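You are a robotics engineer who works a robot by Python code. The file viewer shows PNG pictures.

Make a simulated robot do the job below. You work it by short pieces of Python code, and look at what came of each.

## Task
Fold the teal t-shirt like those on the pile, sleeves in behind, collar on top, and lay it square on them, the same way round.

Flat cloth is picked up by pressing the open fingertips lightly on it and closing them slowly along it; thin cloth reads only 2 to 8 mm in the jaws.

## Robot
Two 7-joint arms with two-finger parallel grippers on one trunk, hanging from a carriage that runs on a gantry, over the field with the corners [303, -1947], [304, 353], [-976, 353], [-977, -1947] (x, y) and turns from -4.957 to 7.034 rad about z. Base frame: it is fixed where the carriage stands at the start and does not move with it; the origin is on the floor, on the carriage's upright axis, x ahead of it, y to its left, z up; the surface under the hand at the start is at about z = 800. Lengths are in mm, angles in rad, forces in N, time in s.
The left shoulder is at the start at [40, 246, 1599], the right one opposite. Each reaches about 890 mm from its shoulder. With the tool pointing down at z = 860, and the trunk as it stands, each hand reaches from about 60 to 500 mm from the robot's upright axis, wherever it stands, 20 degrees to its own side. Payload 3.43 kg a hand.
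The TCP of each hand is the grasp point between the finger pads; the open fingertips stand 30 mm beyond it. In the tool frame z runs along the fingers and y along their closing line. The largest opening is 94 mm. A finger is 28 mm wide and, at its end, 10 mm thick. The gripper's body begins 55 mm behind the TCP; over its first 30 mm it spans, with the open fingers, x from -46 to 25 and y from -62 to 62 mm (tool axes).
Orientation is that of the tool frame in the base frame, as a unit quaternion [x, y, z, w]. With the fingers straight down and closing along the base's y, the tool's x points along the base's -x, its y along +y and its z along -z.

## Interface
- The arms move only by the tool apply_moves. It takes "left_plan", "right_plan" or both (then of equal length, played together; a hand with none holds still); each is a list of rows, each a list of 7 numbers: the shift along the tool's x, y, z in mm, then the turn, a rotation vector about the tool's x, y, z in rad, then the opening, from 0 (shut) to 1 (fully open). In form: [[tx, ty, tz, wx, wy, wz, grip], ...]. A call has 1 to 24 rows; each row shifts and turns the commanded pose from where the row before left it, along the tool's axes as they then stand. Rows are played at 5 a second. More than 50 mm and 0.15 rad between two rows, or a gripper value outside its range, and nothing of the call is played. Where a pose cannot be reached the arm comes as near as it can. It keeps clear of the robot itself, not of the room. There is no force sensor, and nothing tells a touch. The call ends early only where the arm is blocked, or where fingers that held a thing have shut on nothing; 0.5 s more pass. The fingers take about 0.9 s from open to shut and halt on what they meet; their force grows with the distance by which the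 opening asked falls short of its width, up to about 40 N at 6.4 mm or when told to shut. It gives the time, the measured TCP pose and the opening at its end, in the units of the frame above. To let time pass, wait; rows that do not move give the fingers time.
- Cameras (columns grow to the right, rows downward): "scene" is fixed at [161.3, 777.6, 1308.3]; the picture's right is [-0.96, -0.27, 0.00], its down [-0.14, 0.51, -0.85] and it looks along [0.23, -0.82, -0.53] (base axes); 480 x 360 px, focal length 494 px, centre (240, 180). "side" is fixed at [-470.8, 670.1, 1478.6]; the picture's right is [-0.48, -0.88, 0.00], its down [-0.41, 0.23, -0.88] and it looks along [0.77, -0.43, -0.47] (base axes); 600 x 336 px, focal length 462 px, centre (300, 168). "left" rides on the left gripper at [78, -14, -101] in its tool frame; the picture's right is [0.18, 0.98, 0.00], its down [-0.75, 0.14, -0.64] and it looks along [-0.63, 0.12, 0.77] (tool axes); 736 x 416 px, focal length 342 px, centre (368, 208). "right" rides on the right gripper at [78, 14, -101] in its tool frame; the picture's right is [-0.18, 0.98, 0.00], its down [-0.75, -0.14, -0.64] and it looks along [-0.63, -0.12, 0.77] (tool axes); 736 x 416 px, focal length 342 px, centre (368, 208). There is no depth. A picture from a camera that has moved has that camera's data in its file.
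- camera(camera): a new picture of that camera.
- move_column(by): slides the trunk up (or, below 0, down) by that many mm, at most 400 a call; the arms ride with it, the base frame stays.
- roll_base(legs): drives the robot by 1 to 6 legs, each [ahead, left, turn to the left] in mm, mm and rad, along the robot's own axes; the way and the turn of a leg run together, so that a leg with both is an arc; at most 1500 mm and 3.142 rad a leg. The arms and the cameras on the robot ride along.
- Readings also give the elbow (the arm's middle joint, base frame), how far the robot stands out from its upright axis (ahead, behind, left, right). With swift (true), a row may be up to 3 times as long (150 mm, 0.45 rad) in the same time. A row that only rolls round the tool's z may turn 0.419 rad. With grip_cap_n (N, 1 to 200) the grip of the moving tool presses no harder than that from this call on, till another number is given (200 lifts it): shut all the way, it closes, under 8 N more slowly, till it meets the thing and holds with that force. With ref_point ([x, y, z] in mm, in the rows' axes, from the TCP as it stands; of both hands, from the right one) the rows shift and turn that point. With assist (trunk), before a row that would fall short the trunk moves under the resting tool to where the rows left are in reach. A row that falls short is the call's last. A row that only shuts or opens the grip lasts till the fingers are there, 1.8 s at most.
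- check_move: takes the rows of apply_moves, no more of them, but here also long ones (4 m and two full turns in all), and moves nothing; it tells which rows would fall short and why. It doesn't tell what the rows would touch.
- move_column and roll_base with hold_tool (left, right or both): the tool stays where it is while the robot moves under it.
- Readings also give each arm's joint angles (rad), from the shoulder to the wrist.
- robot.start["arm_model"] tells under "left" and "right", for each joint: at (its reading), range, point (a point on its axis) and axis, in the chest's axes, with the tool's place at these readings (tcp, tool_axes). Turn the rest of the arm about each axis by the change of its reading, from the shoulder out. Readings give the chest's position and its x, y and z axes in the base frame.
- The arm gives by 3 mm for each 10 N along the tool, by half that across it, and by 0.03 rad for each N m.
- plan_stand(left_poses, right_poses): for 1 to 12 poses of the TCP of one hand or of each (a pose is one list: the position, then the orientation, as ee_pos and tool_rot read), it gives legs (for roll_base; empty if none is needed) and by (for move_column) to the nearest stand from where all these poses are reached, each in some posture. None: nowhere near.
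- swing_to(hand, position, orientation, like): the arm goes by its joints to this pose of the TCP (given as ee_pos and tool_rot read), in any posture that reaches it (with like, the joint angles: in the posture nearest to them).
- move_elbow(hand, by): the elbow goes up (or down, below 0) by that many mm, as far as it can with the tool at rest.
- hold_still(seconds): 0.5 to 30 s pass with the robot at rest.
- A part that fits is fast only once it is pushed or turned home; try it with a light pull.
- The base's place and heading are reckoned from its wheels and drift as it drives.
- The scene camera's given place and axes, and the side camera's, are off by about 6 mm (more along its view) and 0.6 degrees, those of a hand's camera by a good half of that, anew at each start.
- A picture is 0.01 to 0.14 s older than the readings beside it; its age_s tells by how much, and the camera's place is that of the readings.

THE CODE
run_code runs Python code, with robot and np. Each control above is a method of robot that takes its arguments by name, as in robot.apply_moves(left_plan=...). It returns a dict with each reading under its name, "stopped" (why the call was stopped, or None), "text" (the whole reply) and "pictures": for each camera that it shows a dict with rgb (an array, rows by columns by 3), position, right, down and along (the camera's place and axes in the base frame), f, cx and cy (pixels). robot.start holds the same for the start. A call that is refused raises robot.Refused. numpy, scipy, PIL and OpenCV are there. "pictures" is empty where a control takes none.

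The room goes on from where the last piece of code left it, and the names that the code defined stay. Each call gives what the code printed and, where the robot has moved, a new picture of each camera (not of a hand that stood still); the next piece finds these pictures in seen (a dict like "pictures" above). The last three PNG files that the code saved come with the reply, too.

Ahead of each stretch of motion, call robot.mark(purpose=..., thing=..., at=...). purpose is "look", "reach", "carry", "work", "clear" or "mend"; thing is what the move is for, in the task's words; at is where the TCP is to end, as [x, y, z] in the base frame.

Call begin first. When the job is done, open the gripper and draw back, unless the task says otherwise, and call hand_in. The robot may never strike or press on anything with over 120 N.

Request:
begin()

```text
The code runs in /workdir/runs/start0.
time: 0.0
left_ee_pos: [231.7, 315.9, 1137.9]
left_tool_rot: [0.0, 1.0, 0.0, 0.0]
left_finger_gap: 93.9
left_joint angles: [-0.572, -0.051, 0.171, 2.313, 0.293, -1.747, -0.459]
left_elbow: [-118.0, 235.0, 1297.0]
right_ee_pos: [387.4, 60.0, 1054.6]
right_tool_rot: [0.0, 1.0, 0.0, 0.0]
right_finger_gap: 93.9
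right_joint angles: [0.161, -0.138, -0.705, 1.365, -0.038, -1.576, 0.756]
right_elbow: [117.0, -179.0, 1274.0]
trunk travel left (down, up): [-752.0, 29.0]
robot x, y, heading: [0.9, 1.8, -0.001]
stands out: [440.0, 190.0, 380.0, 310.0]
chest position: [-0.0, 0.0, 1598.8]
chest axes: [[1.0, 0.0, 0.0], [0.0, 1.0, 0.0], [0.0, 0.0, 1.0]]
at 0 s; pictures: scene, right, left, side
```

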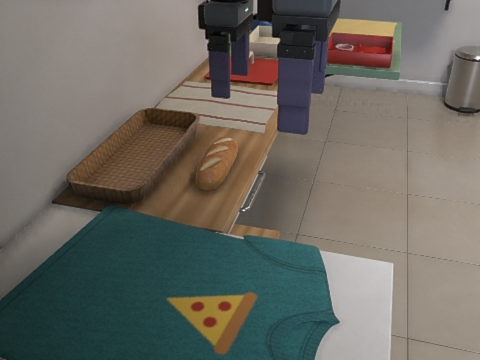

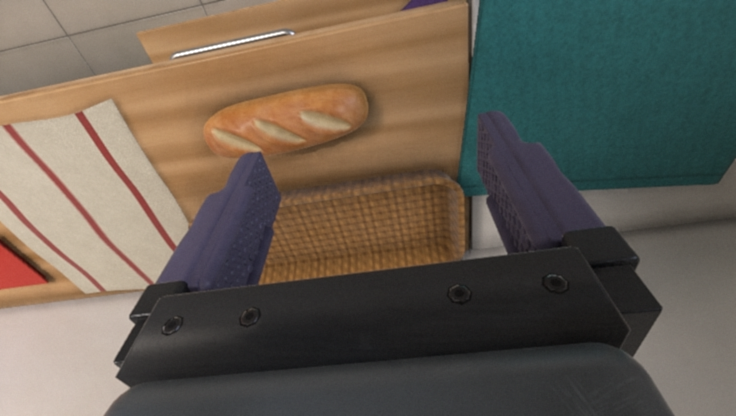

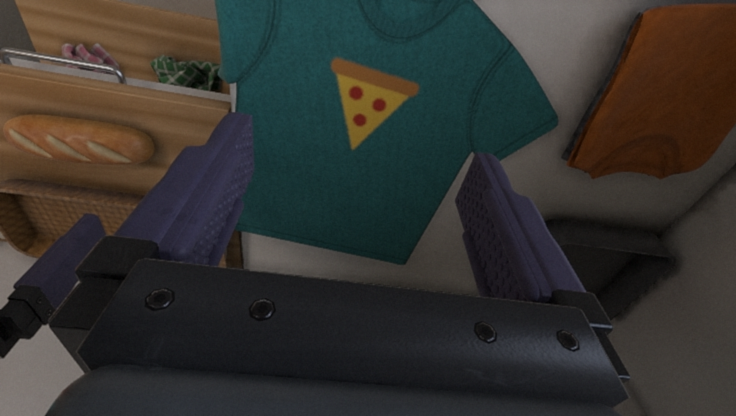

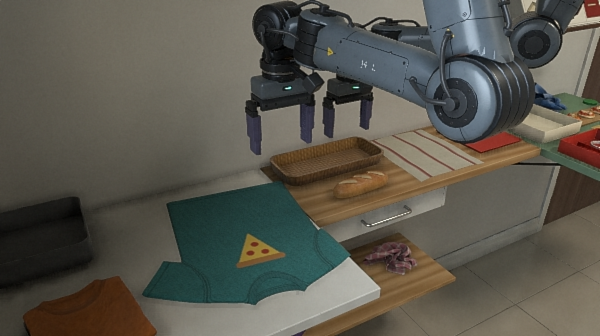

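```python
import numpy as np, cv2
from PIL import Image
S=robot.start
print(S.keys())
print(S['text'])
P=S['pictures']
for k,v in P.items():
    print(k,{a:(b if a!='rgb' else b.shape) for a,b in v.items()})
print(S['arm_model'])
def up(p,name,s=2):
    im=Image.fromarray(p['rgb']); im=im.resize((im.width*s,im.height*s),Image.LANCZOS); im.save(name)
up(P['side'],'side.png',3); up(P['left'],'left.png',2); up(P['scene'],'scene.png',3)
```

```text
dict_keys(['stopped', 'text', 'time', 'left_ee_pos', 'left_tool_rot', 'left_finger_gap', 'left_joint angles', 'left_elbow', 'right_ee_pos', 'right_tool_rot', 'right_finger_gap', 'right_joint angles', 'right_elbow', 'trunk travel left (down, up)', 'robot x, y, heading', 'stands out', 'chest position', 'chest axes', 'pictures', 'arm_model'])
time: 0.0
left_ee_pos: [231.7, 315.9, 1137.9]
left_tool_rot: [0.0, 1.0, 0.0, 0.0]
left_finger_gap: 93.9
left_joint angles: [-0.572, -0.051, 0.171, 2.313, 0.293, -1.747, -0.459]
left_elbow: [-118.0, 235.0, 1297.0]
right_ee_pos: [387.4, 60.0, 1054.6]
right_tool_rot: [0.0, 1.0, 0.0, 0.0]
right_finger_gap: 93.9
right_joint angles: [0.161, -0.138, -0.705, 1.365, -0.038, -1.576, 0.756]
right_elbow: [117.0, -179.0, 1274.0]
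trunk travel left (down, up): [-752.0, 29.0]
robot x, y, heading: [0.9, 1.8, -0.001]
stands out: [440.0, 190.0, 380.0, 310.0]
chest position: [-0.0, 0.0, 1598.8]
chest axes: [[1.0, 0.0, 0.0], [0.0, 1.0, 0.0], [0.0, 0.0, 1.0]]
scene {'position': array([ 161.3,  777.6, 1308.3]), 'right': array([-0.9621, -0.2727,  0.    ]), 'down': array([-0.1433,  0.5055, -0.8509]), 'along': array([ 0.232 , -0.8186, -0.5254]), 'f': 494.5, 'cx': 240.0, 'cy': 180.0, 'age_s': 0.02, 'rgb': (360, 480, 3)}
right {'position': array([ 309.7,   75.4, 1156.1]), 'right': array([ 0.1832,  0.9831, -0.0012]), 'down': array([ 0.7535, -0.1396,  0.6424]), 'along': array([ 0.6313, -0.1186, -0.7663]), 'f': 341.9, 'cx': 368.0, 'cy': 208.0, 'age_s': 0.015, 'rgb': (416, 736, 3)}
left {'position': array([ 152.9,  301.7, 1239. ]), 'right': array([-0.185 ,  0.9827, -0.0017]), 'down': array([0.7537, 0.143 , 0.6415]), 'along': array([ 0.6307,  0.1173, -0.7671]), 'f': 341.9, 'cx': 368.0, 'cy': 208.0, 'age_s': 0.035, 'rgb': (416, 736, 3)}
side {'position': array([-470.8,  670.1, 1478.6]), 'right': array([-0.4831, -0.8756,  0.    ]), 'down': array([-0.4103,  0.2264, -0.8834]), 'along': array([ 0.7735, -0.4268, -0.4686]), 'f': 461.6, 'cx': 300.0, 'cy': 168.0, 'age_s': 0.026, 'rgb': (336, 600, 3)}
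{'left': {'at': [-0.57229, -0.04992, 0.17034, 2.31186, 0.29356, -1.74725, -0.45955], 'range': [[-1.15192, 2.96706], [-0.40143, 2.56563], [-2.56563, 2.56563], [0.03491, 2.51327], [-1.46608, 1.46608], [-2.00713, 2.00713], [-3.00197, 3.00197]], 'point': [[40.0, 173.2, 0.0], [40.0, 246.2, 0.0], [-15.0, 241.1, -85.3], [-117.5, 234.6, -301.3], [162.8, 281.9, -284.6], [231.8, 316.0, -270.9], [231.8, 316.0, -325.9]], 'axis': [[0.0, -1.0, 0.0], [0.8406, 0.0, -0.5416], [0.5409, 0.0498, 0.8396], [0.1691, -0.9843, -0.0505], [-0.1571, -0.0775, 0.9845], [0.4434, -0.8963, 0.0002], [0.0002, 0.0004, 1.0]], 'slides': [False, False, False, False, False, False, False], 'tcp': [231.7, 315.9, -460.9], 'tool_axes': [[-1.0, 0.0001, 0.0002], [0.0001, 1.0, -0.0004], [-0.0002, -0.0004, -1.0]]}, 'right': {'at': [0.16057, -0.13823, -0.70476, 1.36415, -0.0391, -1.57533, 0.75485], 'range': [[-1.15192, 2.96706], [-0.40143, 2.56563], [-2.56563, 2.56563], [0.03491, 2.51327], [-1.46608, 1.46608], [-2.00713, 2.00713], [-3.00197, 3.00197]], 'point': [[40.0, -173.2, 0.0], [40.0, -246.2, 0.0], [56.1, -232.2, -99.4], [116.7, -179.5, -324.7], [330.4, 6.4, -354.6], [387.3, 59.9, -354.2], [387.3, 59.9, -409.2]], 'axis': [[0.0, -1.0, 0.0], [-0.9871, 0.0, -0.1598], [0.1583, 0.1377, -0.9777], [0.6563, -0.7545, 0.0], [0.0036, 0.0031, -1.0], [0.6852, -0.7283, 0.0002], [0.0003, 0.0, -1.0]], 'slides': [False, False, False, False, False, False, False], 'tcp': [387.4, 60.0, -544.2], 'tool_axes': [[-1.0, 0.0, -0.0003], [0.0, 1.0, 0.0], [0.0003, 0.0, -1.0]]}}
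at 0 s; pictures: side.png, left.png, scene.png
```

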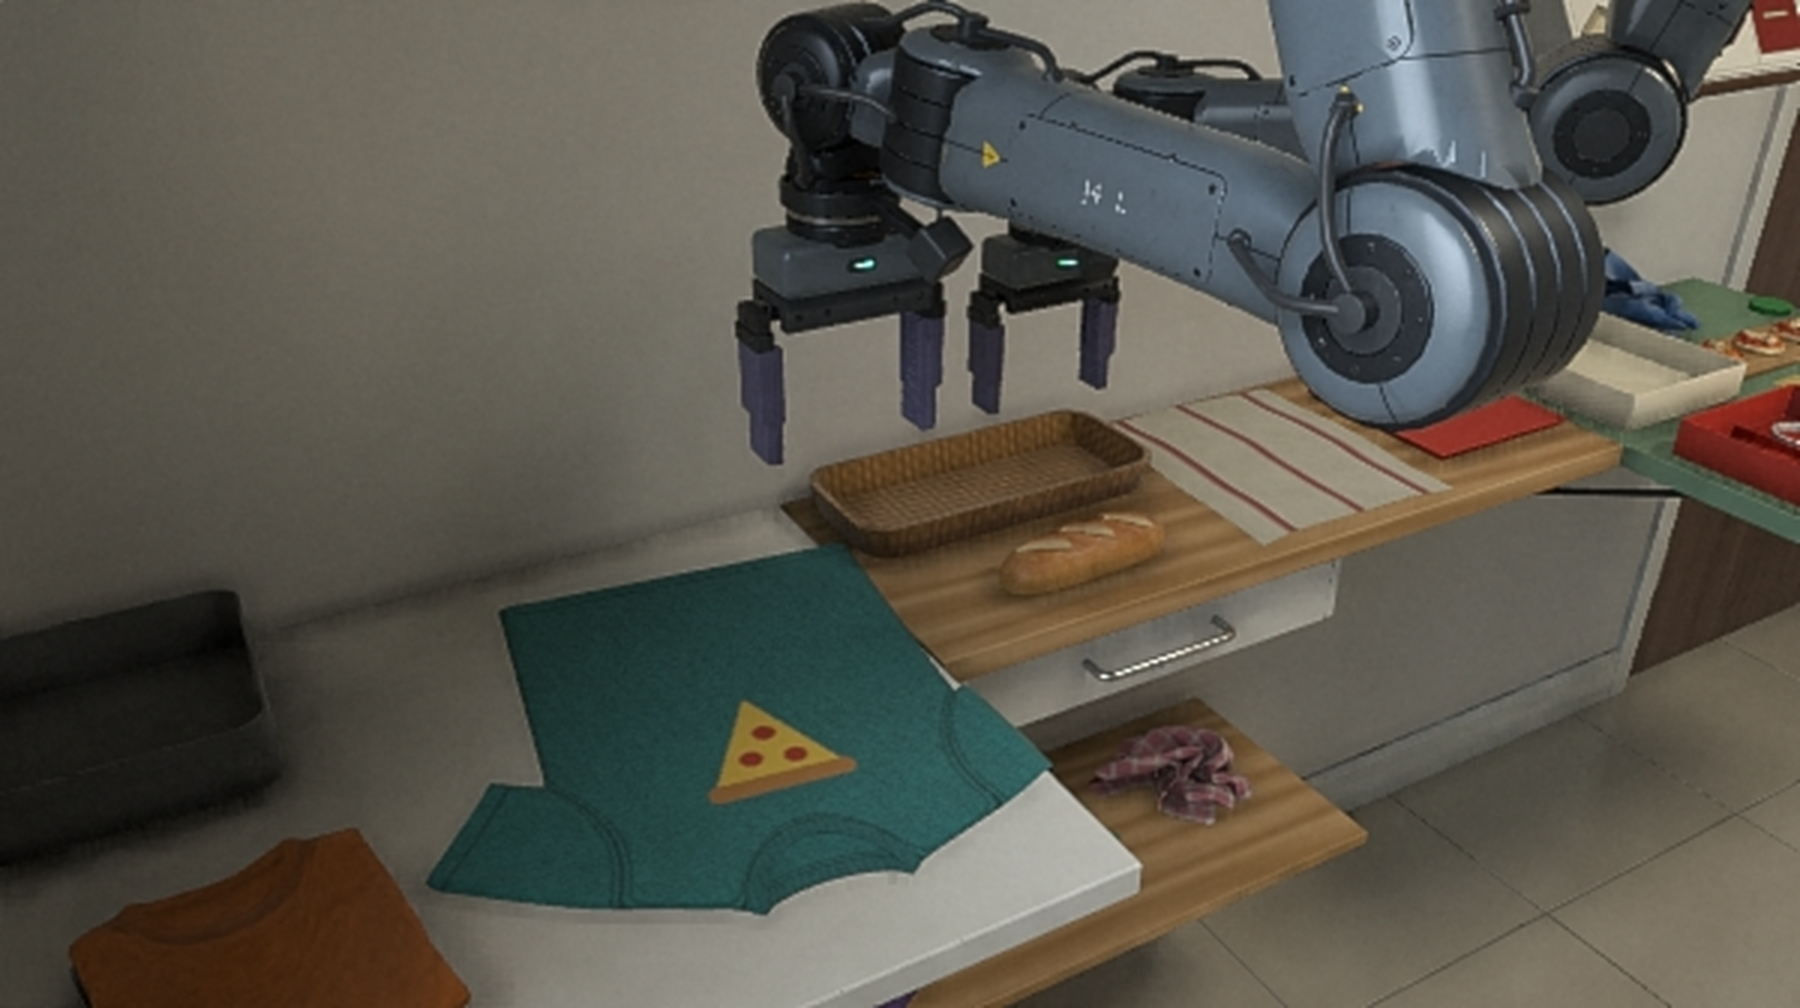

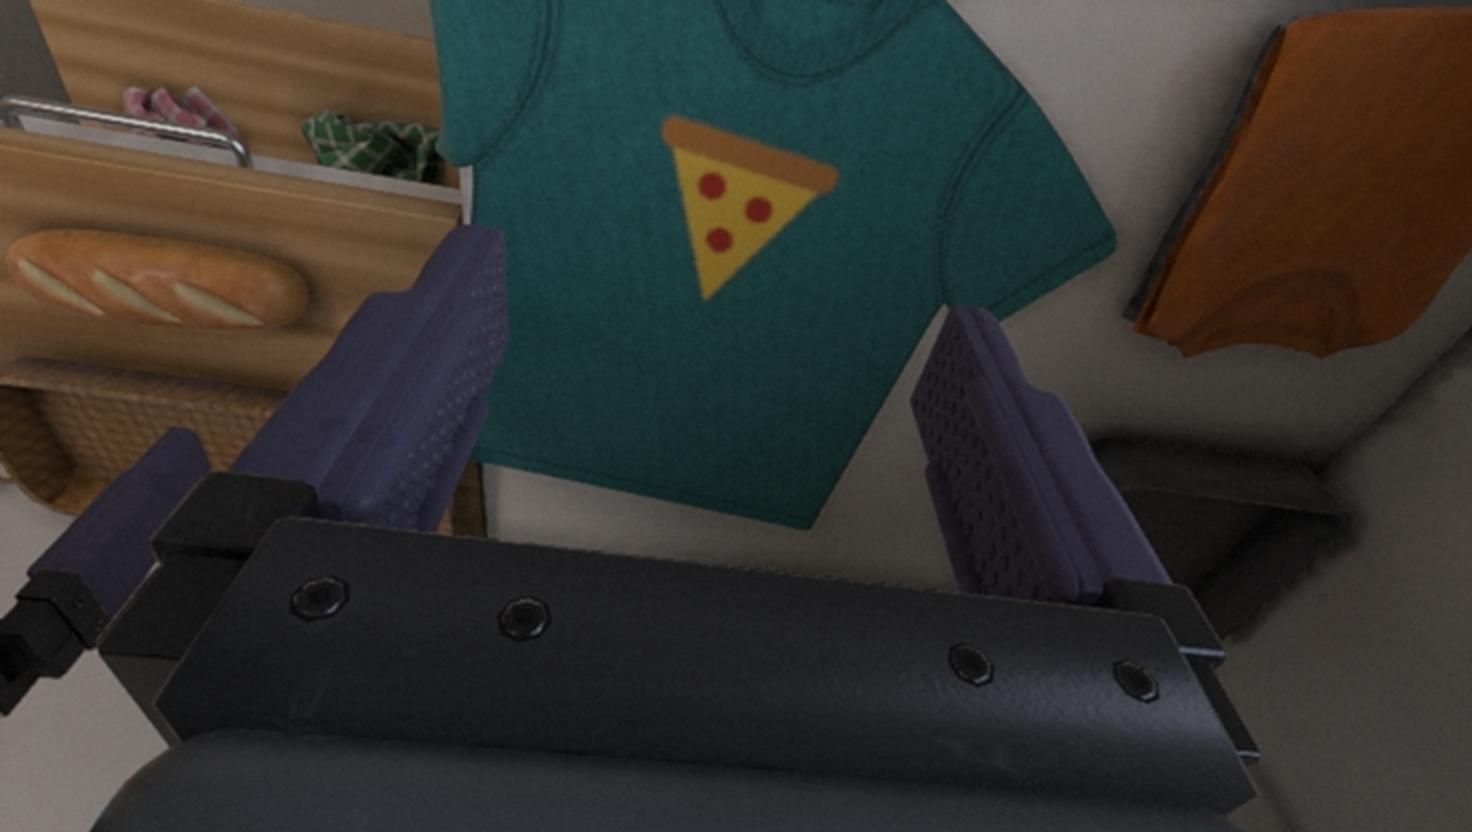

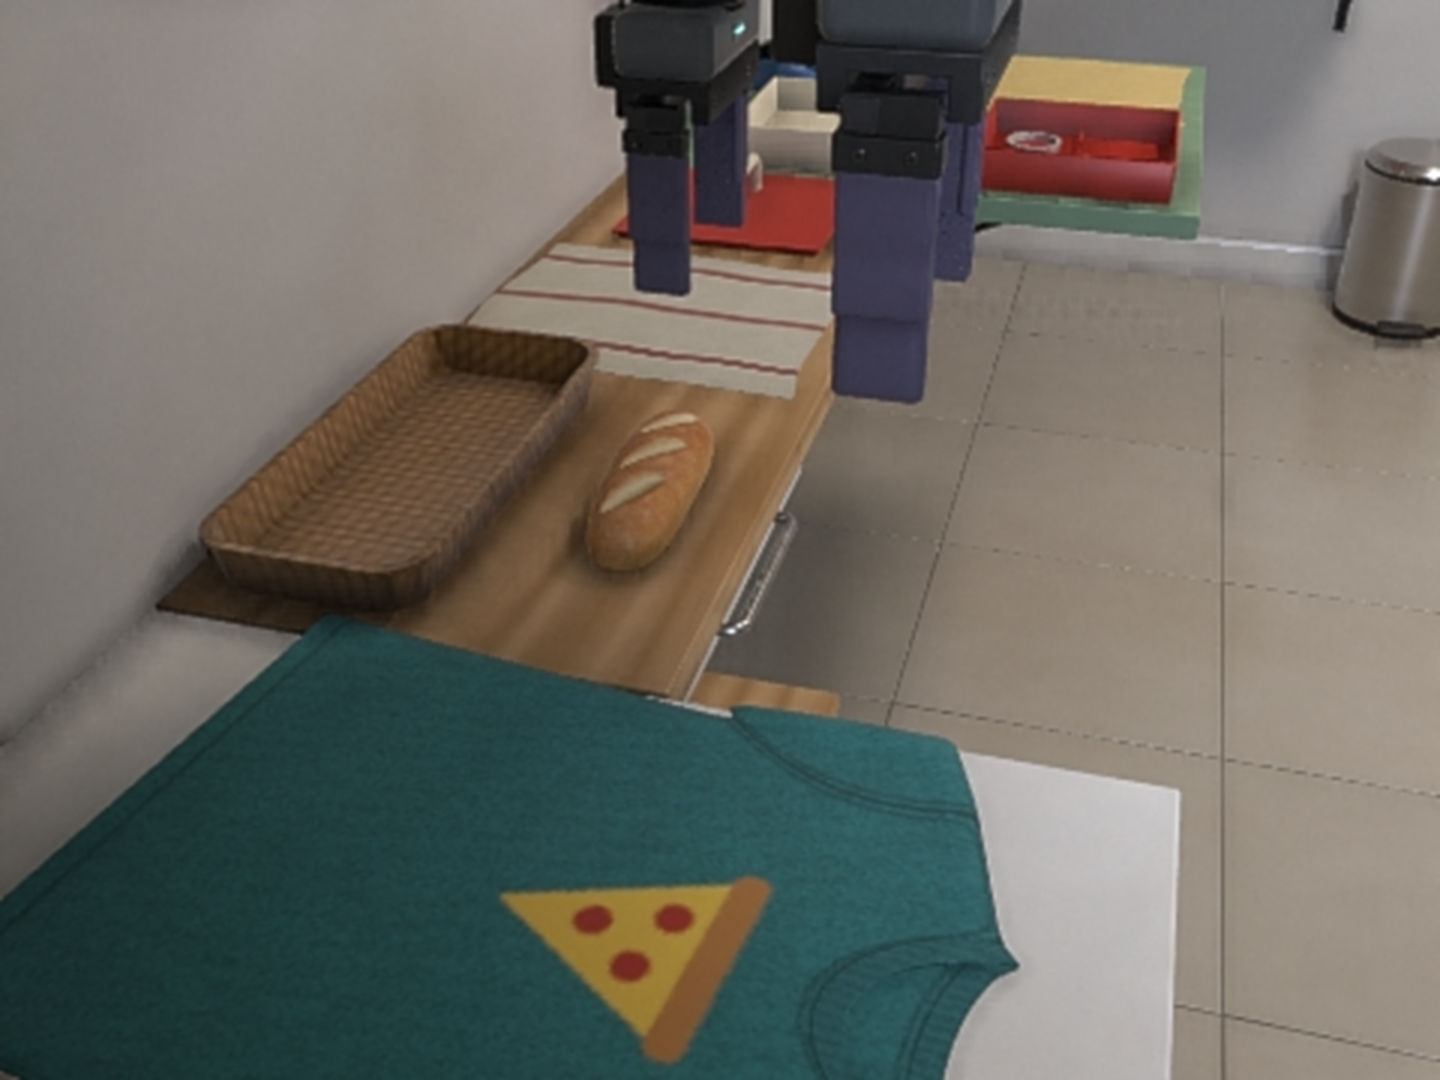

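```python
def ray(p,u,v):
    d=np.array(p['along'])+np.array(p['right'])*(u-p['cx'])/p['f']+np.array(p['down'])*(v-p['cy'])/p['f']
    return np.array(p['position'],float),d/np.linalg.norm(d)
def onz(p,u,v,z=800):
    o,d=ray(p,u,v); return o+d*(z-o[2])/d[2]
def tri(obs):
    A=np.zeros((3,3));b=np.zeros(3);rs=[]
    for p,u,v in obs:
        o,d=ray(p,u,v);M=np.eye(3)-np.outer(d,d);A+=M;b+=M@o;rs.append((o,M))
    x=np.linalg.solve(A,b)
    return x.round(1),[round(float(np.linalg.norm(M@(x-o))),1) for o,M in rs]
def proj(p,X):
    d=np.asarray(X,float)-np.array(p['position']); z=d@np.array(p['along'])
    return np.stack([p['cx']+p['f']*(d@np.array(p['right']))/z,p['cy']+p['f']*(d@np.array(p['down']))/z],-1),z
def top(p,z=800,xr=(-50,750),yr=(-100,1100),s=1.2,grid=True,gain=1.0):
    # picture up = +x, picture left = +y
    H=int((xr[1]-xr[0])*s);W=int((yr[1]-yr[0])*s)
    xs=xr[1]-(np.arange(H)+.5)/s; ys=yr[1]-(np.arange(W)+.5)/s
    X=np.stack([np.repeat(xs[:,None],W,1),np.repeat(ys[None],H,0),np.full((H,W),z)],-1)
    uv,zz=proj(p,X); uv[zz<=0]=-10
    im=cv2.remap(p['rgb'],(uv[...,0]-.5).astype('f'),(uv[...,1]-.5).astype('f'),cv2.INTER_CUBIC)
    im=np.clip(im.astype(float)*gain,0,255).astype('uint8')
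    if grid:
        ov=im.copy()
        for x in range(int(np.ceil(xr[0]/50))*50,int(xr[1])+1,50):
            r=int((xr[1]-x)*s);cv2.line(ov,(0,r),(W,r),(255,255,255) if x%100 else (255,255,0),1)
        for y in range(int(np.ceil(yr[0]/50))*50,int(yr[1])+1,50):
            c=int((yr[1]-y)*s);cv2.line(ov,(c,0),(c,H),(255,255,255) if y%100 else (255,255,0),1)
        im=cv2.addWeighted(im,.78,ov,.22,0)
        for x in range(int(np.ceil(xr[0]/50))*50,int(xr[1])+1,50):
            cv2.putText(im,str(x),(2,int((xr[1]-x)*s)+4),0,.4,(255,255,0),1)
        for y in range(int(np.ceil(yr[0]/50))*50,int(yr[1])+1,50):
            cv2.putText(im,str(y),(int((yr[1]-y)*s)-12,12),0,.4,(255,255,0),1)
    return im
def save(im,n): Image.fromarray(im).save(n)
# pepperoni
def reds(p):
    a=p['rgb'].astype(int); m=((a[...,0]>1.9*a[...,1])&(a[...,0]>60)&(abs(a[...,1]-a[...,2])<16)).astype('uint8')
    n,l,st,c=cv2.connectedComponentsWithStats(m)
    return [(c[i]+.5,st[i,4]) for i in range(1,n) if st[i,4]>8]
for k in ['side','scene','left']: print(k,reds(P[k]))
print(tri([(P['side'],763/3,733/3),(P['left'],719/2,240/2),(P['scene'],593/3,919/3)]))
print(tri([(P['side'],795/3,754/3),(P['left'],712/2,186/2),(P['scene'],674/3,918/3)]))
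print(tri([(P['side'],751/3,759/3),(P['left'],758/2,209/2),(P['scene'],630/3,966/3)]))
print(tri([(P['side'],502/3,611/3),(P['left'],810/2,528/2)]))
print(tri([(P['side'],428/3,882/3),(P['left'],1115/2,240/2)]))
print(tri([(P['side'],357/3,829/3),(P['left'],1139/2,330/2)]))
print(tri([(P['side'],467/3,995/3),(P['left'],1283/2,27/2)]))
print(tri([(P['side'],1141/3,864/3),(P['scene'],1180/3,790/3)]))
save(top(P['side'],gain=1.5),'t_side.png');save(top(P['left'],gain=1.5),'t_left.png');save(top(P['scene'],gain=1.2),'t_scene.png')
```

```text
side [(array([592.48484848,   8.66666667]), np.int32(198)), (array([582.39591837, 147.56632653]), np.int32(980)), (array([493.86770428, 142.56420233]), np.int32(514))]
scene [(array([360.8800716 ,  50.51073986]), np.int32(1676)), (array([231.5,  64. ]), np.int32(14)), (array([259.6902497 ,  72.78061831]), np.int32(841)), (array([207.67647059,  76.14705882]), np.int32(17)), (array([197.5       , 306.71276596]), np.int32(47)), (array([224.7173913, 306.2826087]), np.int32(46)), (array([209.85185185, 322.33333333]), np.int32(54))]
left [(array([356.04320988,  93.17901235]), np.int32(81)), (array([379.14473684, 105.06578947]), np.int32(76)), (array([359.75757576, 120.3030303 ]), np.int32(66))]
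(array([352.9, 331.8, 807.7]), [7.2, 5.7, 5.4])
(array([317.6, 320.9, 807.2]), [6.9, 5.4, 5.2])
(array([327.6, 353.2, 807.1]), [7.0, 5.2, 5.1])
(array([648.2, 468.8, 794.5]), [1.8, 1.8])
(array([315.4, 603.2, 797.2]), [5.6, 5.6])
(array([365.9, 638.9, 822. ]), [3.7, 3.7])
(array([175.3, 606.5, 825.3]), [4.6, 4.6])
(array([ 92.8, 166.1, 805.6]), [2.2, 2.2])
at 0 s; pictures: t_side.png, t_left.png, t_scene.png
```

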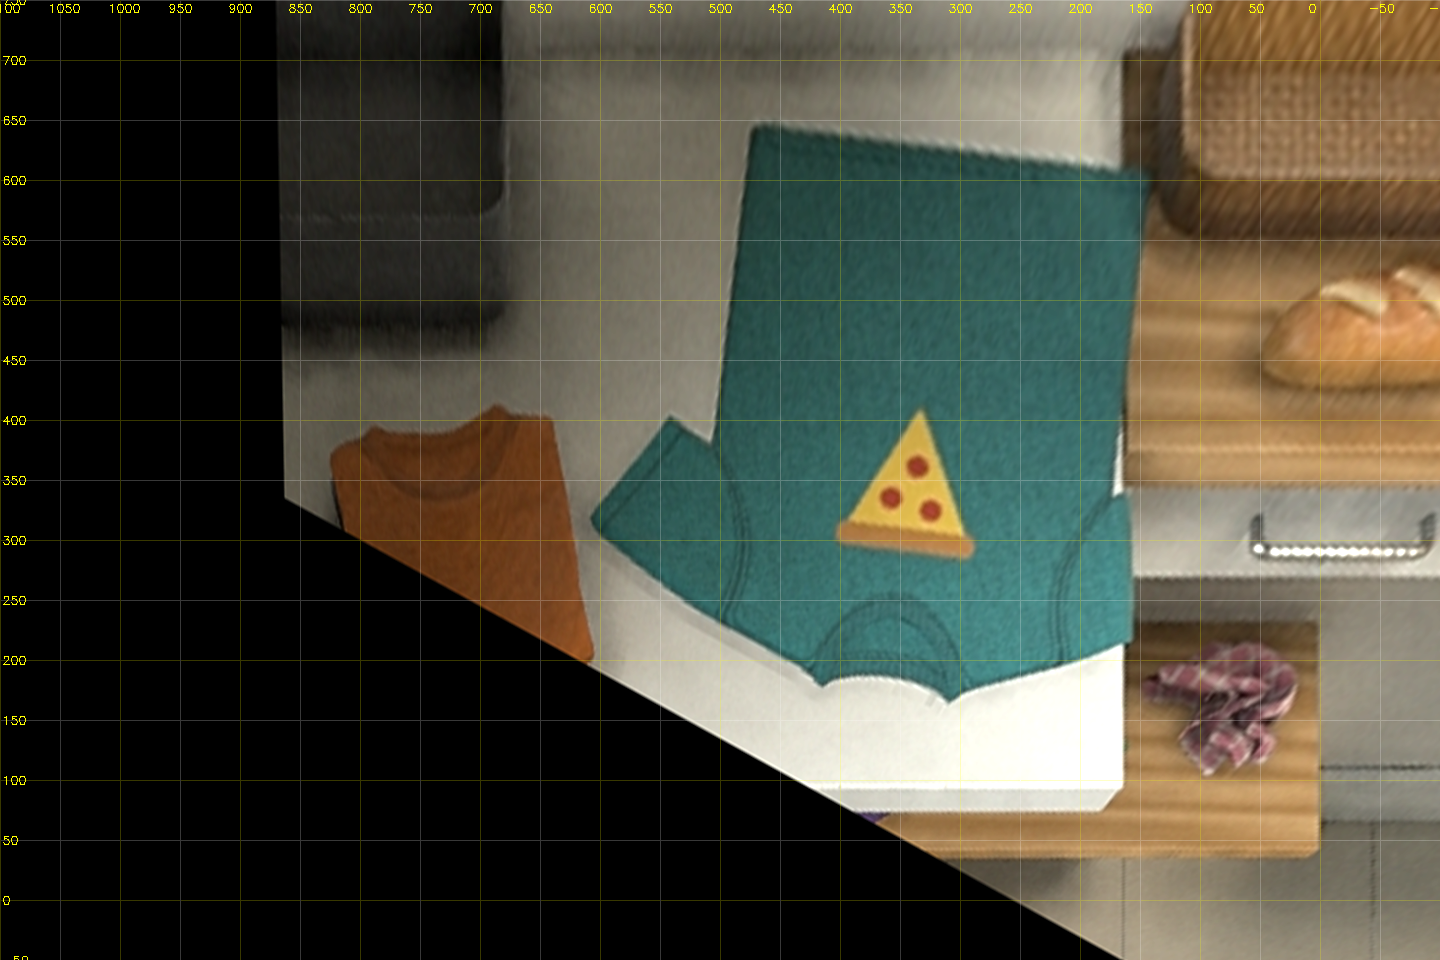

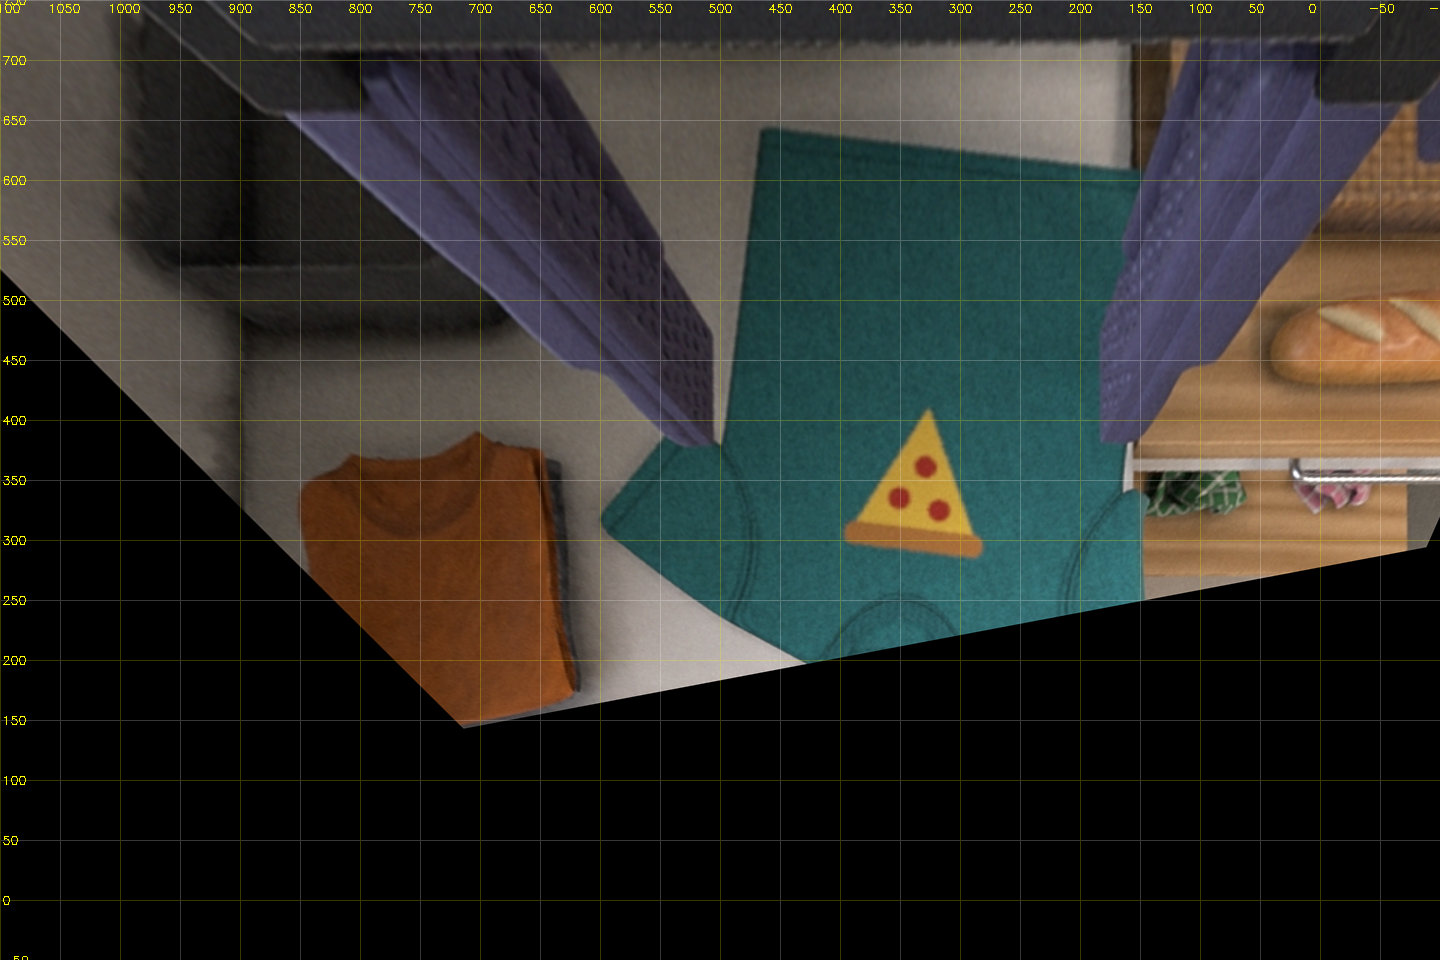

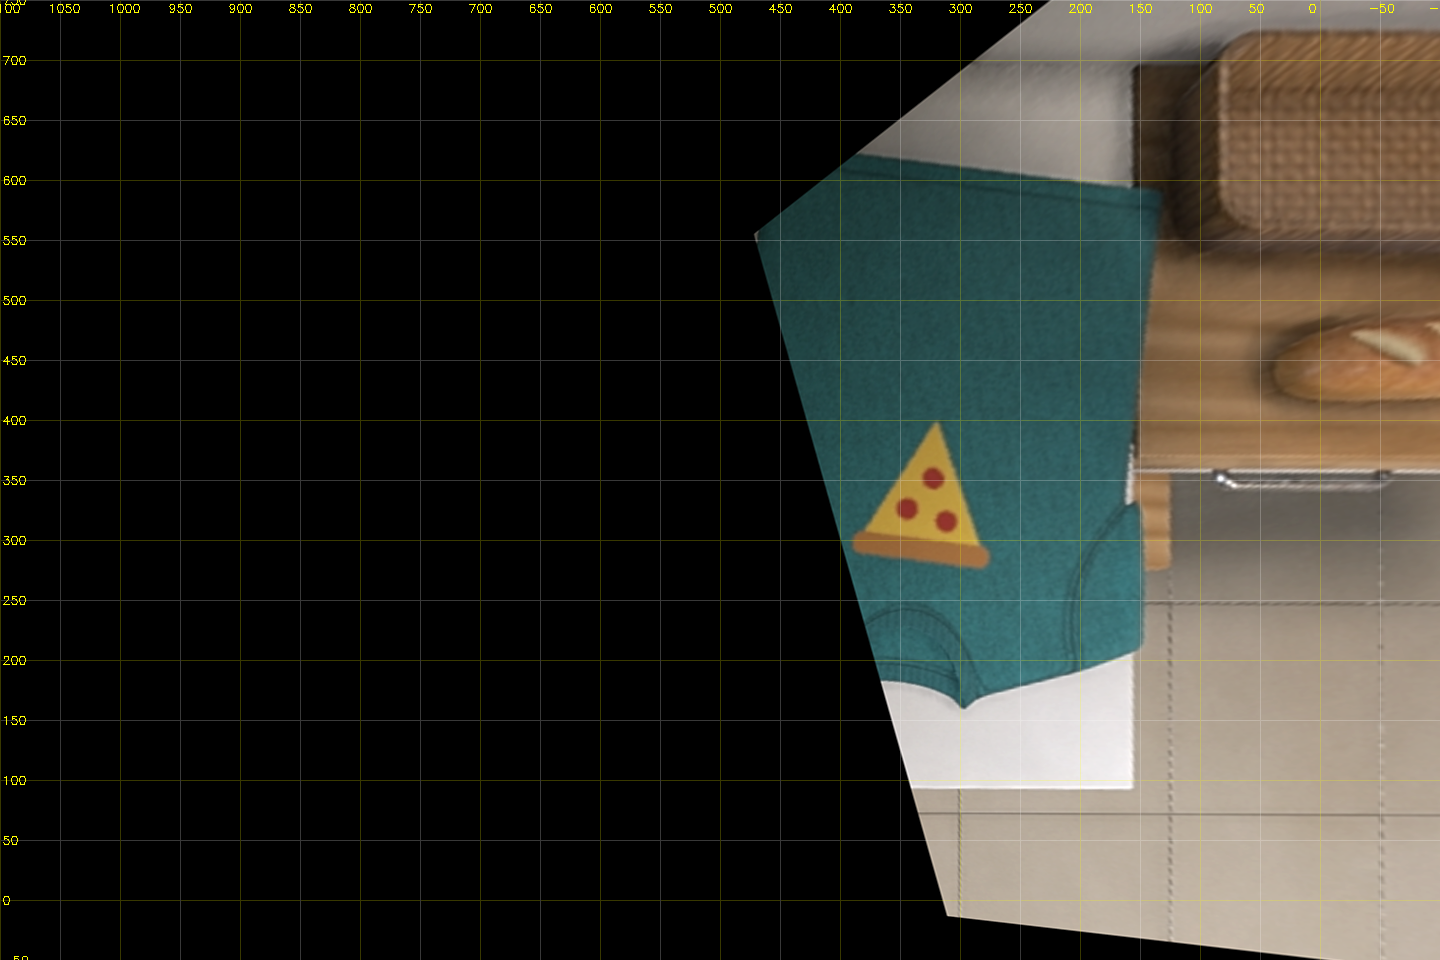

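```python
import time
from scipy.spatial.transform import Rotation as Rot
from scipy.optimize import least_squares
AM=S['arm_model']
def fk(h,q):
    m=AM[h];R=np.eye(3);t=np.zeros(3);pts=[]
    for i in range(7):
        a=np.array(m['axis'][i]);a=a/np.linalg.norm(a);p=np.array(m['point'][i])
        pts.append(R@p+t)
        Ri=cv2.Rodrigues(a*(q[i]-m['at'][i]))[0]
        t=R@(p-Ri@p)+t;R=R@Ri
    return R@np.array(m['tcp'])+t,R@np.array(m['tool_axes']).T,np.array(pts)
for h in ['left','right']:
    print(h,fk(h,np.zeros(7))[0].round(0),fk(h,np.zeros(7))[2].round(0))
def crop(p,box,s,gain=1.5):
    im=Image.fromarray(np.clip(p['rgb']*gain,0,255).astype('uint8')).crop(box);return im.resize((im.width*s,im.height*s),Image.BICUBIC)
# average a few pictures to cut the grain
def avg(cam,n=6):
    ps=[robot.camera(camera=cam)['pictures'][cam] for _ in range(n)]
    p=dict(ps[-1]);p['rgb']=np.mean([q['rgb'] for q in ps],0).round().astype('uint8');return p
A0={c:avg(c,4) for c in ['scene','side','left','right']}
crop(A0['scene'],(230,220,360,360),7,1.7).save('a.png')
crop(A0['left'],(540,0,736,200),5,2.2).save('b.png')
crop(A0['side'],(200,220,370,320),7,2.0).save('c.png')
```

```text
left [  40.  246. -890.] [[  40.  173.    0.]
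 [  40.  246.    0.]
 [  40.  246. -102.]
 [  71.  246. -339.]
 [  40.  246. -622.]
 [  40.  246. -700.]
 [  40.  246. -755.]]
right [  40. -246. -890.] [[  40. -173.    0.]
 [  40. -246.    0.]
 [  40. -246. -102.]
 [  71. -246. -339.]
 [  40. -246. -622.]
 [  40. -246. -700.]
 [  40. -246. -755.]]
at 0 s; pictures: a.png, b.png, c.png
```

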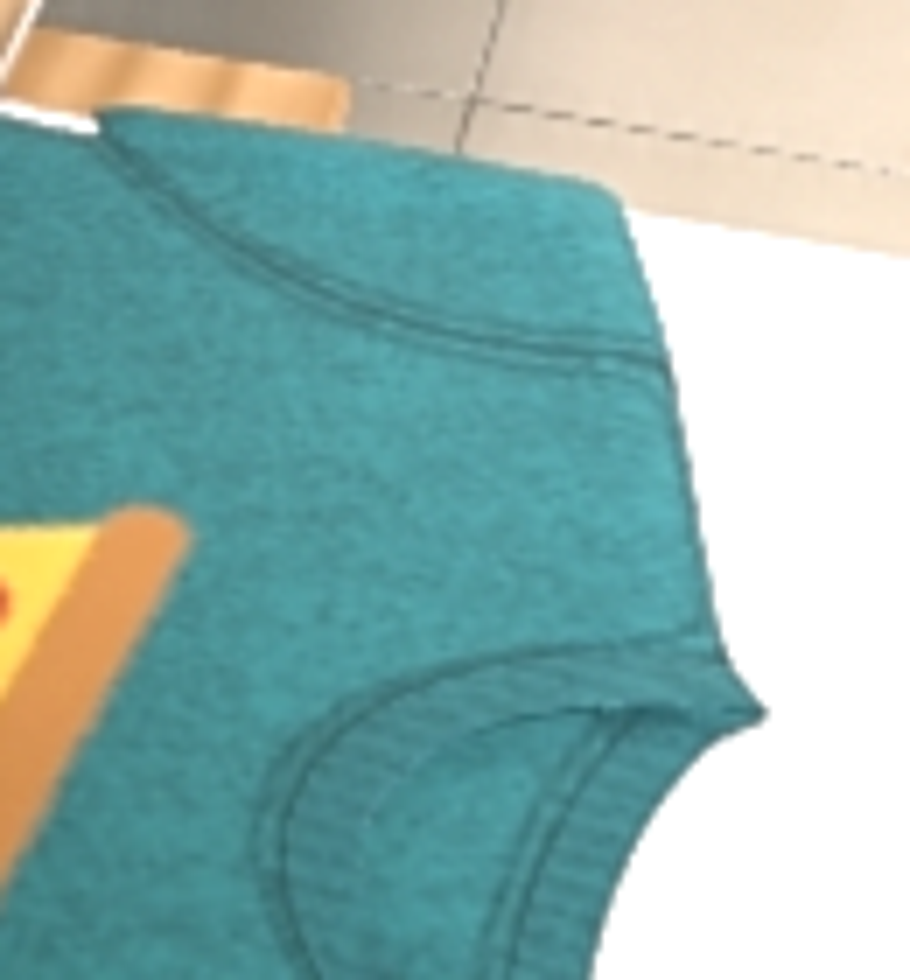

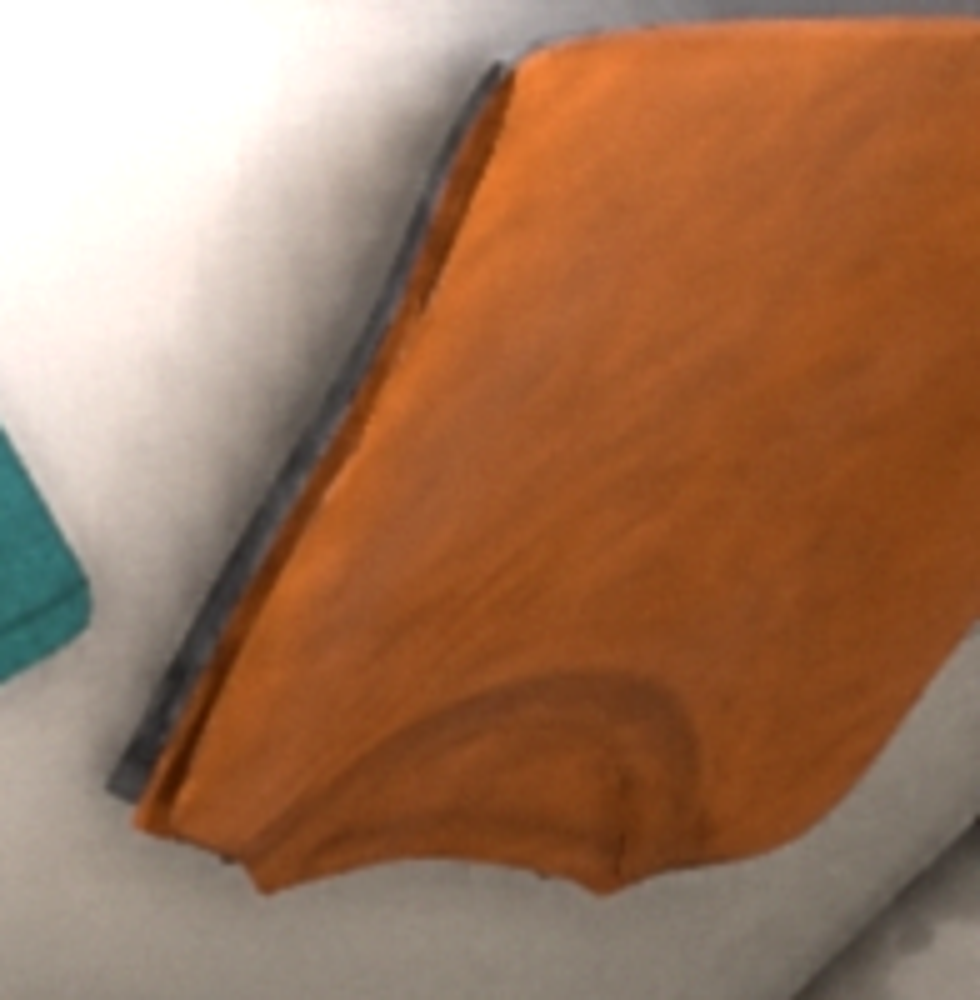

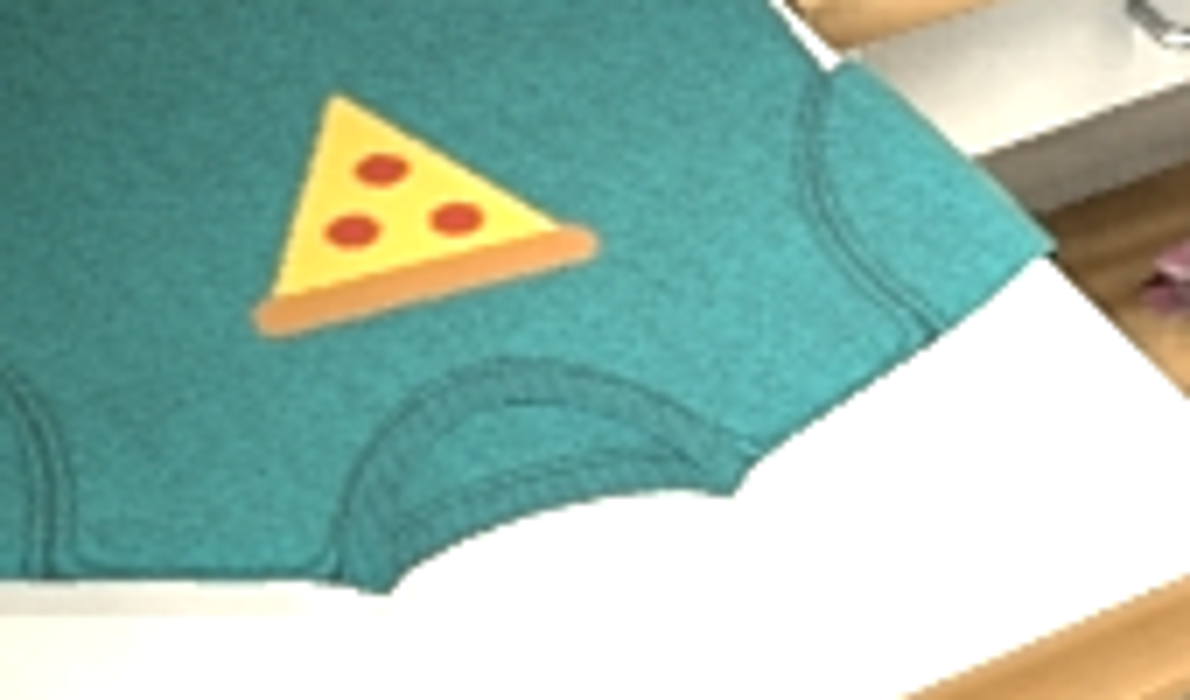

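```python
RD=Rot.from_quat([0,1,0,0])
def Rz(a): return Rot.from_rotvec([0,0,a])
def ori(yaw=0,tilt=0,tdir=90):
    # yaw (deg) about z from the straight-down pose; fingers lean by tilt (deg) toward base direction tdir (deg)
    d=np.array([np.cos(np.radians(tdir)),np.sin(np.radians(tdir)),0]);ax=np.cross([0,0,-1],d)
    return Rot.from_rotvec(ax*np.radians(tilt))*Rz(np.radians(yaw))*RD
def ik(h,pos,R,st,q0,w=0.02):
    bx,by,hd,tz=st;Rb=Rz(hd).as_matrix();o=np.array([bx,by,tz])
    p=Rb.T@(np.array(pos)-o);Rm=Rb.T@R.as_matrix();rg=np.array(AM[h]['range'])
    def f(q):
        t,Rq,_=fk(h,q)
        return np.r_[(t-p)/100,cv2.Rodrigues(Rq@Rm.T)[0].ravel()*2,w*(q-q0)]
    r=least_squares(f,np.clip(q0,rg[:,0]+.021,rg[:,1]-.021),bounds=(rg[:,0]+.02,rg[:,1]-.02))
    e=f(r.x);pts=fk(h,r.x)[2]@Rb.T+o
    return r.x,np.linalg.norm(e[:3])*100,np.linalg.norm(e[3:6])/2,pts,np.min(np.minimum(r.x-rg[:,0],rg[:,1]-r.x))
def test(st,paths,q0s=None,v=True):
    ok=True;out={}
    for h,ps in paths.items():
        q=np.array(q0s[h] if q0s else [0.1,0.2,0,1.4,0,-1.5,0.])
        for pos,R in ps:
            q,ep,er,pts,mg=ik(h,pos,R,st,q)
            if v: print(h,np.round(pos),'err %.1f %.3f mg %.2f'%(ep,er,mg),q.round(2),'elbow',pts[3].round(0))
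            ok&=ep<1.5 and er<.01
        out[h]=q
    return ok
paths={'left':[((232,442,830),ori(-7)),((210,520,1030),ori(-3,15)),((190,605,1200),ori(0,35)),((190,400,1000),ori(0,45)),((190,210,830),ori(0,50)),((244,545,830),ori(0)),((244,398,980),ori(0,20)),((244,250,835),ori(0,45))],
 'right':[((616,397,830),ori(-7)),((595,500,1030),ori(-3,15)),((574,605,1200),ori(0,35)),((574,400,1000),ori(0,45)),((574,210,830),ori(0,50)),((570,455,830),ori(0)),((570,398,890),ori(0,20)),((570,341,835),ori(0,45))]}
for st in [(260,0,np.radians(90),1450),(260,-50,np.radians(80),1400),(200,0,np.radians(65),1420)]:
    print(st);print(test(st,paths))
```

```text
(260, 0, np.float64(1.5707963267948966), 1450)
left [232 442 830] err 0.0 0.000 mg 0.37 [ 0.3  -0.03 -0.55  1.06 -0.5  -1.31 -0.67] elbow [  42.  165. 1135.]
left [ 210  520 1030] err 0.0 0.000 mg 0.34 [ 0.3  -0.06 -0.37  1.59 -0.54 -1.66 -0.72] elbow [  46.  167. 1136.]
left [ 190  605 1200] err 0.0 0.000 mg 0.34 [ 0.53 -0.02 -0.35  1.72 -0.53 -1.67 -0.7 ] elbow [  33.  237. 1173.]
left [ 190  400 1000] err 0.1 0.001 mg 0.50 [ 1.    0.56 -2.    2.02  0.12 -1.42  0.24] elbow [-142.  287. 1276.]
left [190 210 830] err 0.1 0.001 mg 0.02 [ 0.8   0.01 -2.55  1.59 -0.56 -1.66  1.54] elbow [  29.  264. 1195.]
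left [244 545 830] err 10.0 0.049 mg 0.02 [ 1.01 -0.32 -2.55  0.26 -0.72  0.46  1.08] elbow [ 138.  294. 1261.]
left [244 398 980] err 0.0 0.000 mg 0.23 [ 1.58 -0.03 -2.33  1.79 -0.89 -0.48  1.78] elbow [  48.  378. 1431.]
left [244 250 835] err 0.0 0.000 mg 0.18 [ 0.83 -0.09 -2.38  1.48 -0.97 -1.46  1.78] elbow [  65.  271. 1206.]
right [616 397 830] err 0.0 0.000 mg 0.28 [ 0.06 -0.12  0.33  1.38  0.66 -1.36  0.72] elbow [ 476.   91. 1115.]
right [ 595  500 1030] err 0.0 0.000 mg 0.32 [ 0.15  0.07  0.05  1.77  0.68 -1.69  0.9 ] elbow [ 532.  121. 1120.]
right [ 574  605 1200] err 0.0 0.000 mg 0.33 [ 0.44  0.06  0.01  1.82  0.66 -1.67  0.92] elbow [ 528.  212. 1157.]
right [ 574  400 1000] err 0.0 0.001 mg 0.21 [-0.42 -0.19  0.41  2.12 -0.49 -0.87  1.64] elbow [ 455.  -69. 1132.]
right [574 210 830] err 0.0 0.000 mg 0.15 [-0.74 -0.25  0.51  1.7  -0.52 -0.07  1.39] elbow [ 437. -164. 1186.]
right [570 455 830] err 0.0 0.000 mg 0.46 [ 0.11  0.06  0.15  1.26 -0.22 -1.38  1.63] elbow [ 530.  109. 1118.]
right [570 398 890] err 0.0 0.000 mg 0.37 [-0.26 -0.03  0.25  1.79 -0.3  -1.17  1.62] elbow [ 502.  -17. 1115.]
right [570 341 835] err 0.0 0.000 mg 0.30 [-0.51 -0.1   0.31  1.68 -0.29 -0.38  1.5 ] elbow [ 482.  -98. 1140.]
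False
(260, -50, np.float64(1.3962634015954636), 1400)
left [232 442 830] err 0.0 0.000 mg 0.39 [ 0.26 -0.01 -0.25  1.24 -0.61 -1.48 -0.67] elbow [  55.  144. 1080.]
left [ 210  520 1030] err 0.0 0.000 mg 0.21 [ 0.34 -0.09 -0.08  1.66 -0.61 -1.79 -0.76] elbow [  82.  167. 1093.]
left [ 190  605 1200] err 0.0 0.000 mg 0.23 [ 0.61 -0.02 -0.08  1.73 -0.61 -1.78 -0.74] elbow [  71.  246. 1139.]
left [ 190  400 1000] err 0.1 0.001 mg 0.37 [ 0.76  0.79 -1.49  2.14 -0.29 -1.46  0.35] elbow [-161.  248. 1213.]
left [190 210 830] err 0.0 0.000 mg 0.07 [ 0.92  0.21 -2.49  1.82 -0.2  -1.74  1.22] elbow [  16.  288. 1176.]
left [244 545 830] err 0.2 0.001 mg 0.02 [ 1.24 -0.1  -2.55  0.56 -0.68  0.49  1.25] elbow [ 128.  328. 1267.]
left [244 398 980] err 0.0 0.000 mg 0.17 [ 1.77  0.13 -2.4   1.91 -0.85 -0.38  1.87] elbow [  61.  368. 1444.]
left [244 250 835] err 0.0 0.000 mg 0.41 [ 0.82  0.24 -2.09  1.71 -0.89 -1.6   1.52] elbow [  11.  273. 1160.]
right [616 397 830] err 0.0 0.000 mg 0.33 [ 0.28 -0.07  0.03  1.21  0.7  -1.46  0.82] elbow [ 509.   72. 1084.]
right [ 595  500 1030] err 0.0 0.000 mg 0.28 [ 0.47  0.02 -0.17  1.49  0.71 -1.73  0.91] elbow [ 543.  123. 1111.]
right [ 574  605 1200] err 0.0 0.000 mg 0.31 [ 0.75 -0.1  -0.11  1.45  0.66 -1.6   0.89] elbow [ 518.  202. 1175.]
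right [ 574  400 1000] err 0.0 0.001 mg 0.02 [-0.12 -0.38  0.32  2.03 -0.3  -1.12  1.23] elbow [ 393.  -41. 1081.]
right [574 210 830] err 0.0 0.000 mg 0.05 [-0.56 -0.36  0.54  1.83 -0.66 -0.4   1.28] elbow [ 382. -181. 1111.]
right [570 455 830] err 0.0 0.000 mg 0.41 [ 0.4   0.01 -0.05  1.04 -0.19 -1.43  1.63] elbow [ 538.  104. 1100.]
right [570 398 890] err 0.0 0.000 mg 0.39 [-0.   -0.01  0.04  1.68 -0.26 -1.33  1.62] elbow [ 512.  -23. 1061.]
right [570 341 835] err 0.0 0.000 mg 0.38 [-0.33 -0.02  0.1   1.71 -0.25 -0.59  1.53] elbow [ 493. -131. 1069.]
True
(200, 0, np.float64(1.1344640137963142), 1420)
left [232 442 830] err 0.0 0.000 mg 0.45 [ 0.03  0.05 -0.18  1.47 -0.54 -1.47 -0.54] elbow [   2.  181. 1082.]
left [ 210  520 1030] err 0.0 0.000 mg 0.18 [ 0.1  -0.01 -0.04  1.93 -0.53 -1.83 -0.65] elbow [  26.  196. 1086.]
left [ 190  605 1200] err 0.0 0.000 mg 0.10 [ 0.37  0.07 -0.01  2.06 -0.55 -1.91 -0.66] elbow [  35.  288. 1116.]
left [ 190  400 1000] err 0.1 0.001 mg 0.24 [ 0.36  0.71 -1.12  2.19 -0.93 -1.77  0.93] elbow [-140.  325. 1168.]
left [190 210 830] err 0.0 0.000 mg 0.05 [ 0.46  0.27 -1.96  1.62 -0.86 -1.95  1.64] elbow [  -5.  292. 1115.]
left [244 545 830] err 0.0 0.000 mg 0.36 [ 0.89  0.36 -1.35  0.91 -1.11 -0.45  0.8 ] elbow [  20.  413. 1218.]
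left [244 398 980] err 0.1 0.000 mg 0.02 [ 1.28  0.43 -1.88  1.97 -1.45 -0.73  2.06] elbow [  20.  464. 1318.]
left [244 250 835] err 0.0 0.000 mg 0.18 [ 0.47  0.23 -1.75  1.56 -1.11 -1.83  1.68] elbow [  14.  295. 1118.]
right [616 397 830] err 0.0 0.000 mg 0.27 [ 0.39 -0.13 -0.01  0.98  0.56 -1.34  0.77] elbow [ 465.   94. 1122.]
right [ 595  500 1030] err 0.0 0.000 mg 0.27 [ 0.52 -0.13 -0.17  1.33  0.61 -1.62  0.79] elbow [ 475.  128. 1144.]
right [ 574  605 1200] err 0.0 0.000 mg 0.11 [ 0.77 -0.29 -0.07  1.32  0.55 -1.51  0.78] elbow [ 453.  198. 1208.]
right [ 574  400 1000] err 0.0 0.001 mg 0.02 [-0.02 -0.38  0.34  1.87 -0.59 -1.12  1.27] elbow [3.440e+02 1.000e+00 1.101e+03]
right [574 210 830] err 0.0 0.000 mg 0.12 [-0.36 -0.28  0.63  1.65 -0.9  -0.5   1.19] elbow [ 333. -121. 1101.]
right [570 455 830] err 0.0 0.000 mg 0.34 [ 0.53 -0.06 -0.2   0.77 -0.21 -1.3   1.54] elbow [ 501.  123. 1145.]
right [570 398 890] err 0.0 0.000 mg 0.37 [ 0.09 -0.04 -0.03  1.52 -0.35 -1.27  1.52] elbow [ 454.   -6. 1086.]
right [570 341 835] err 0.0 0.000 mg 0.38 [-0.19 -0.02  0.11  1.53 -0.46 -0.58  1.43] elbow [ 423.  -98. 1082.]
True
at 0 s; pictures: none, as the robot has not moved
```

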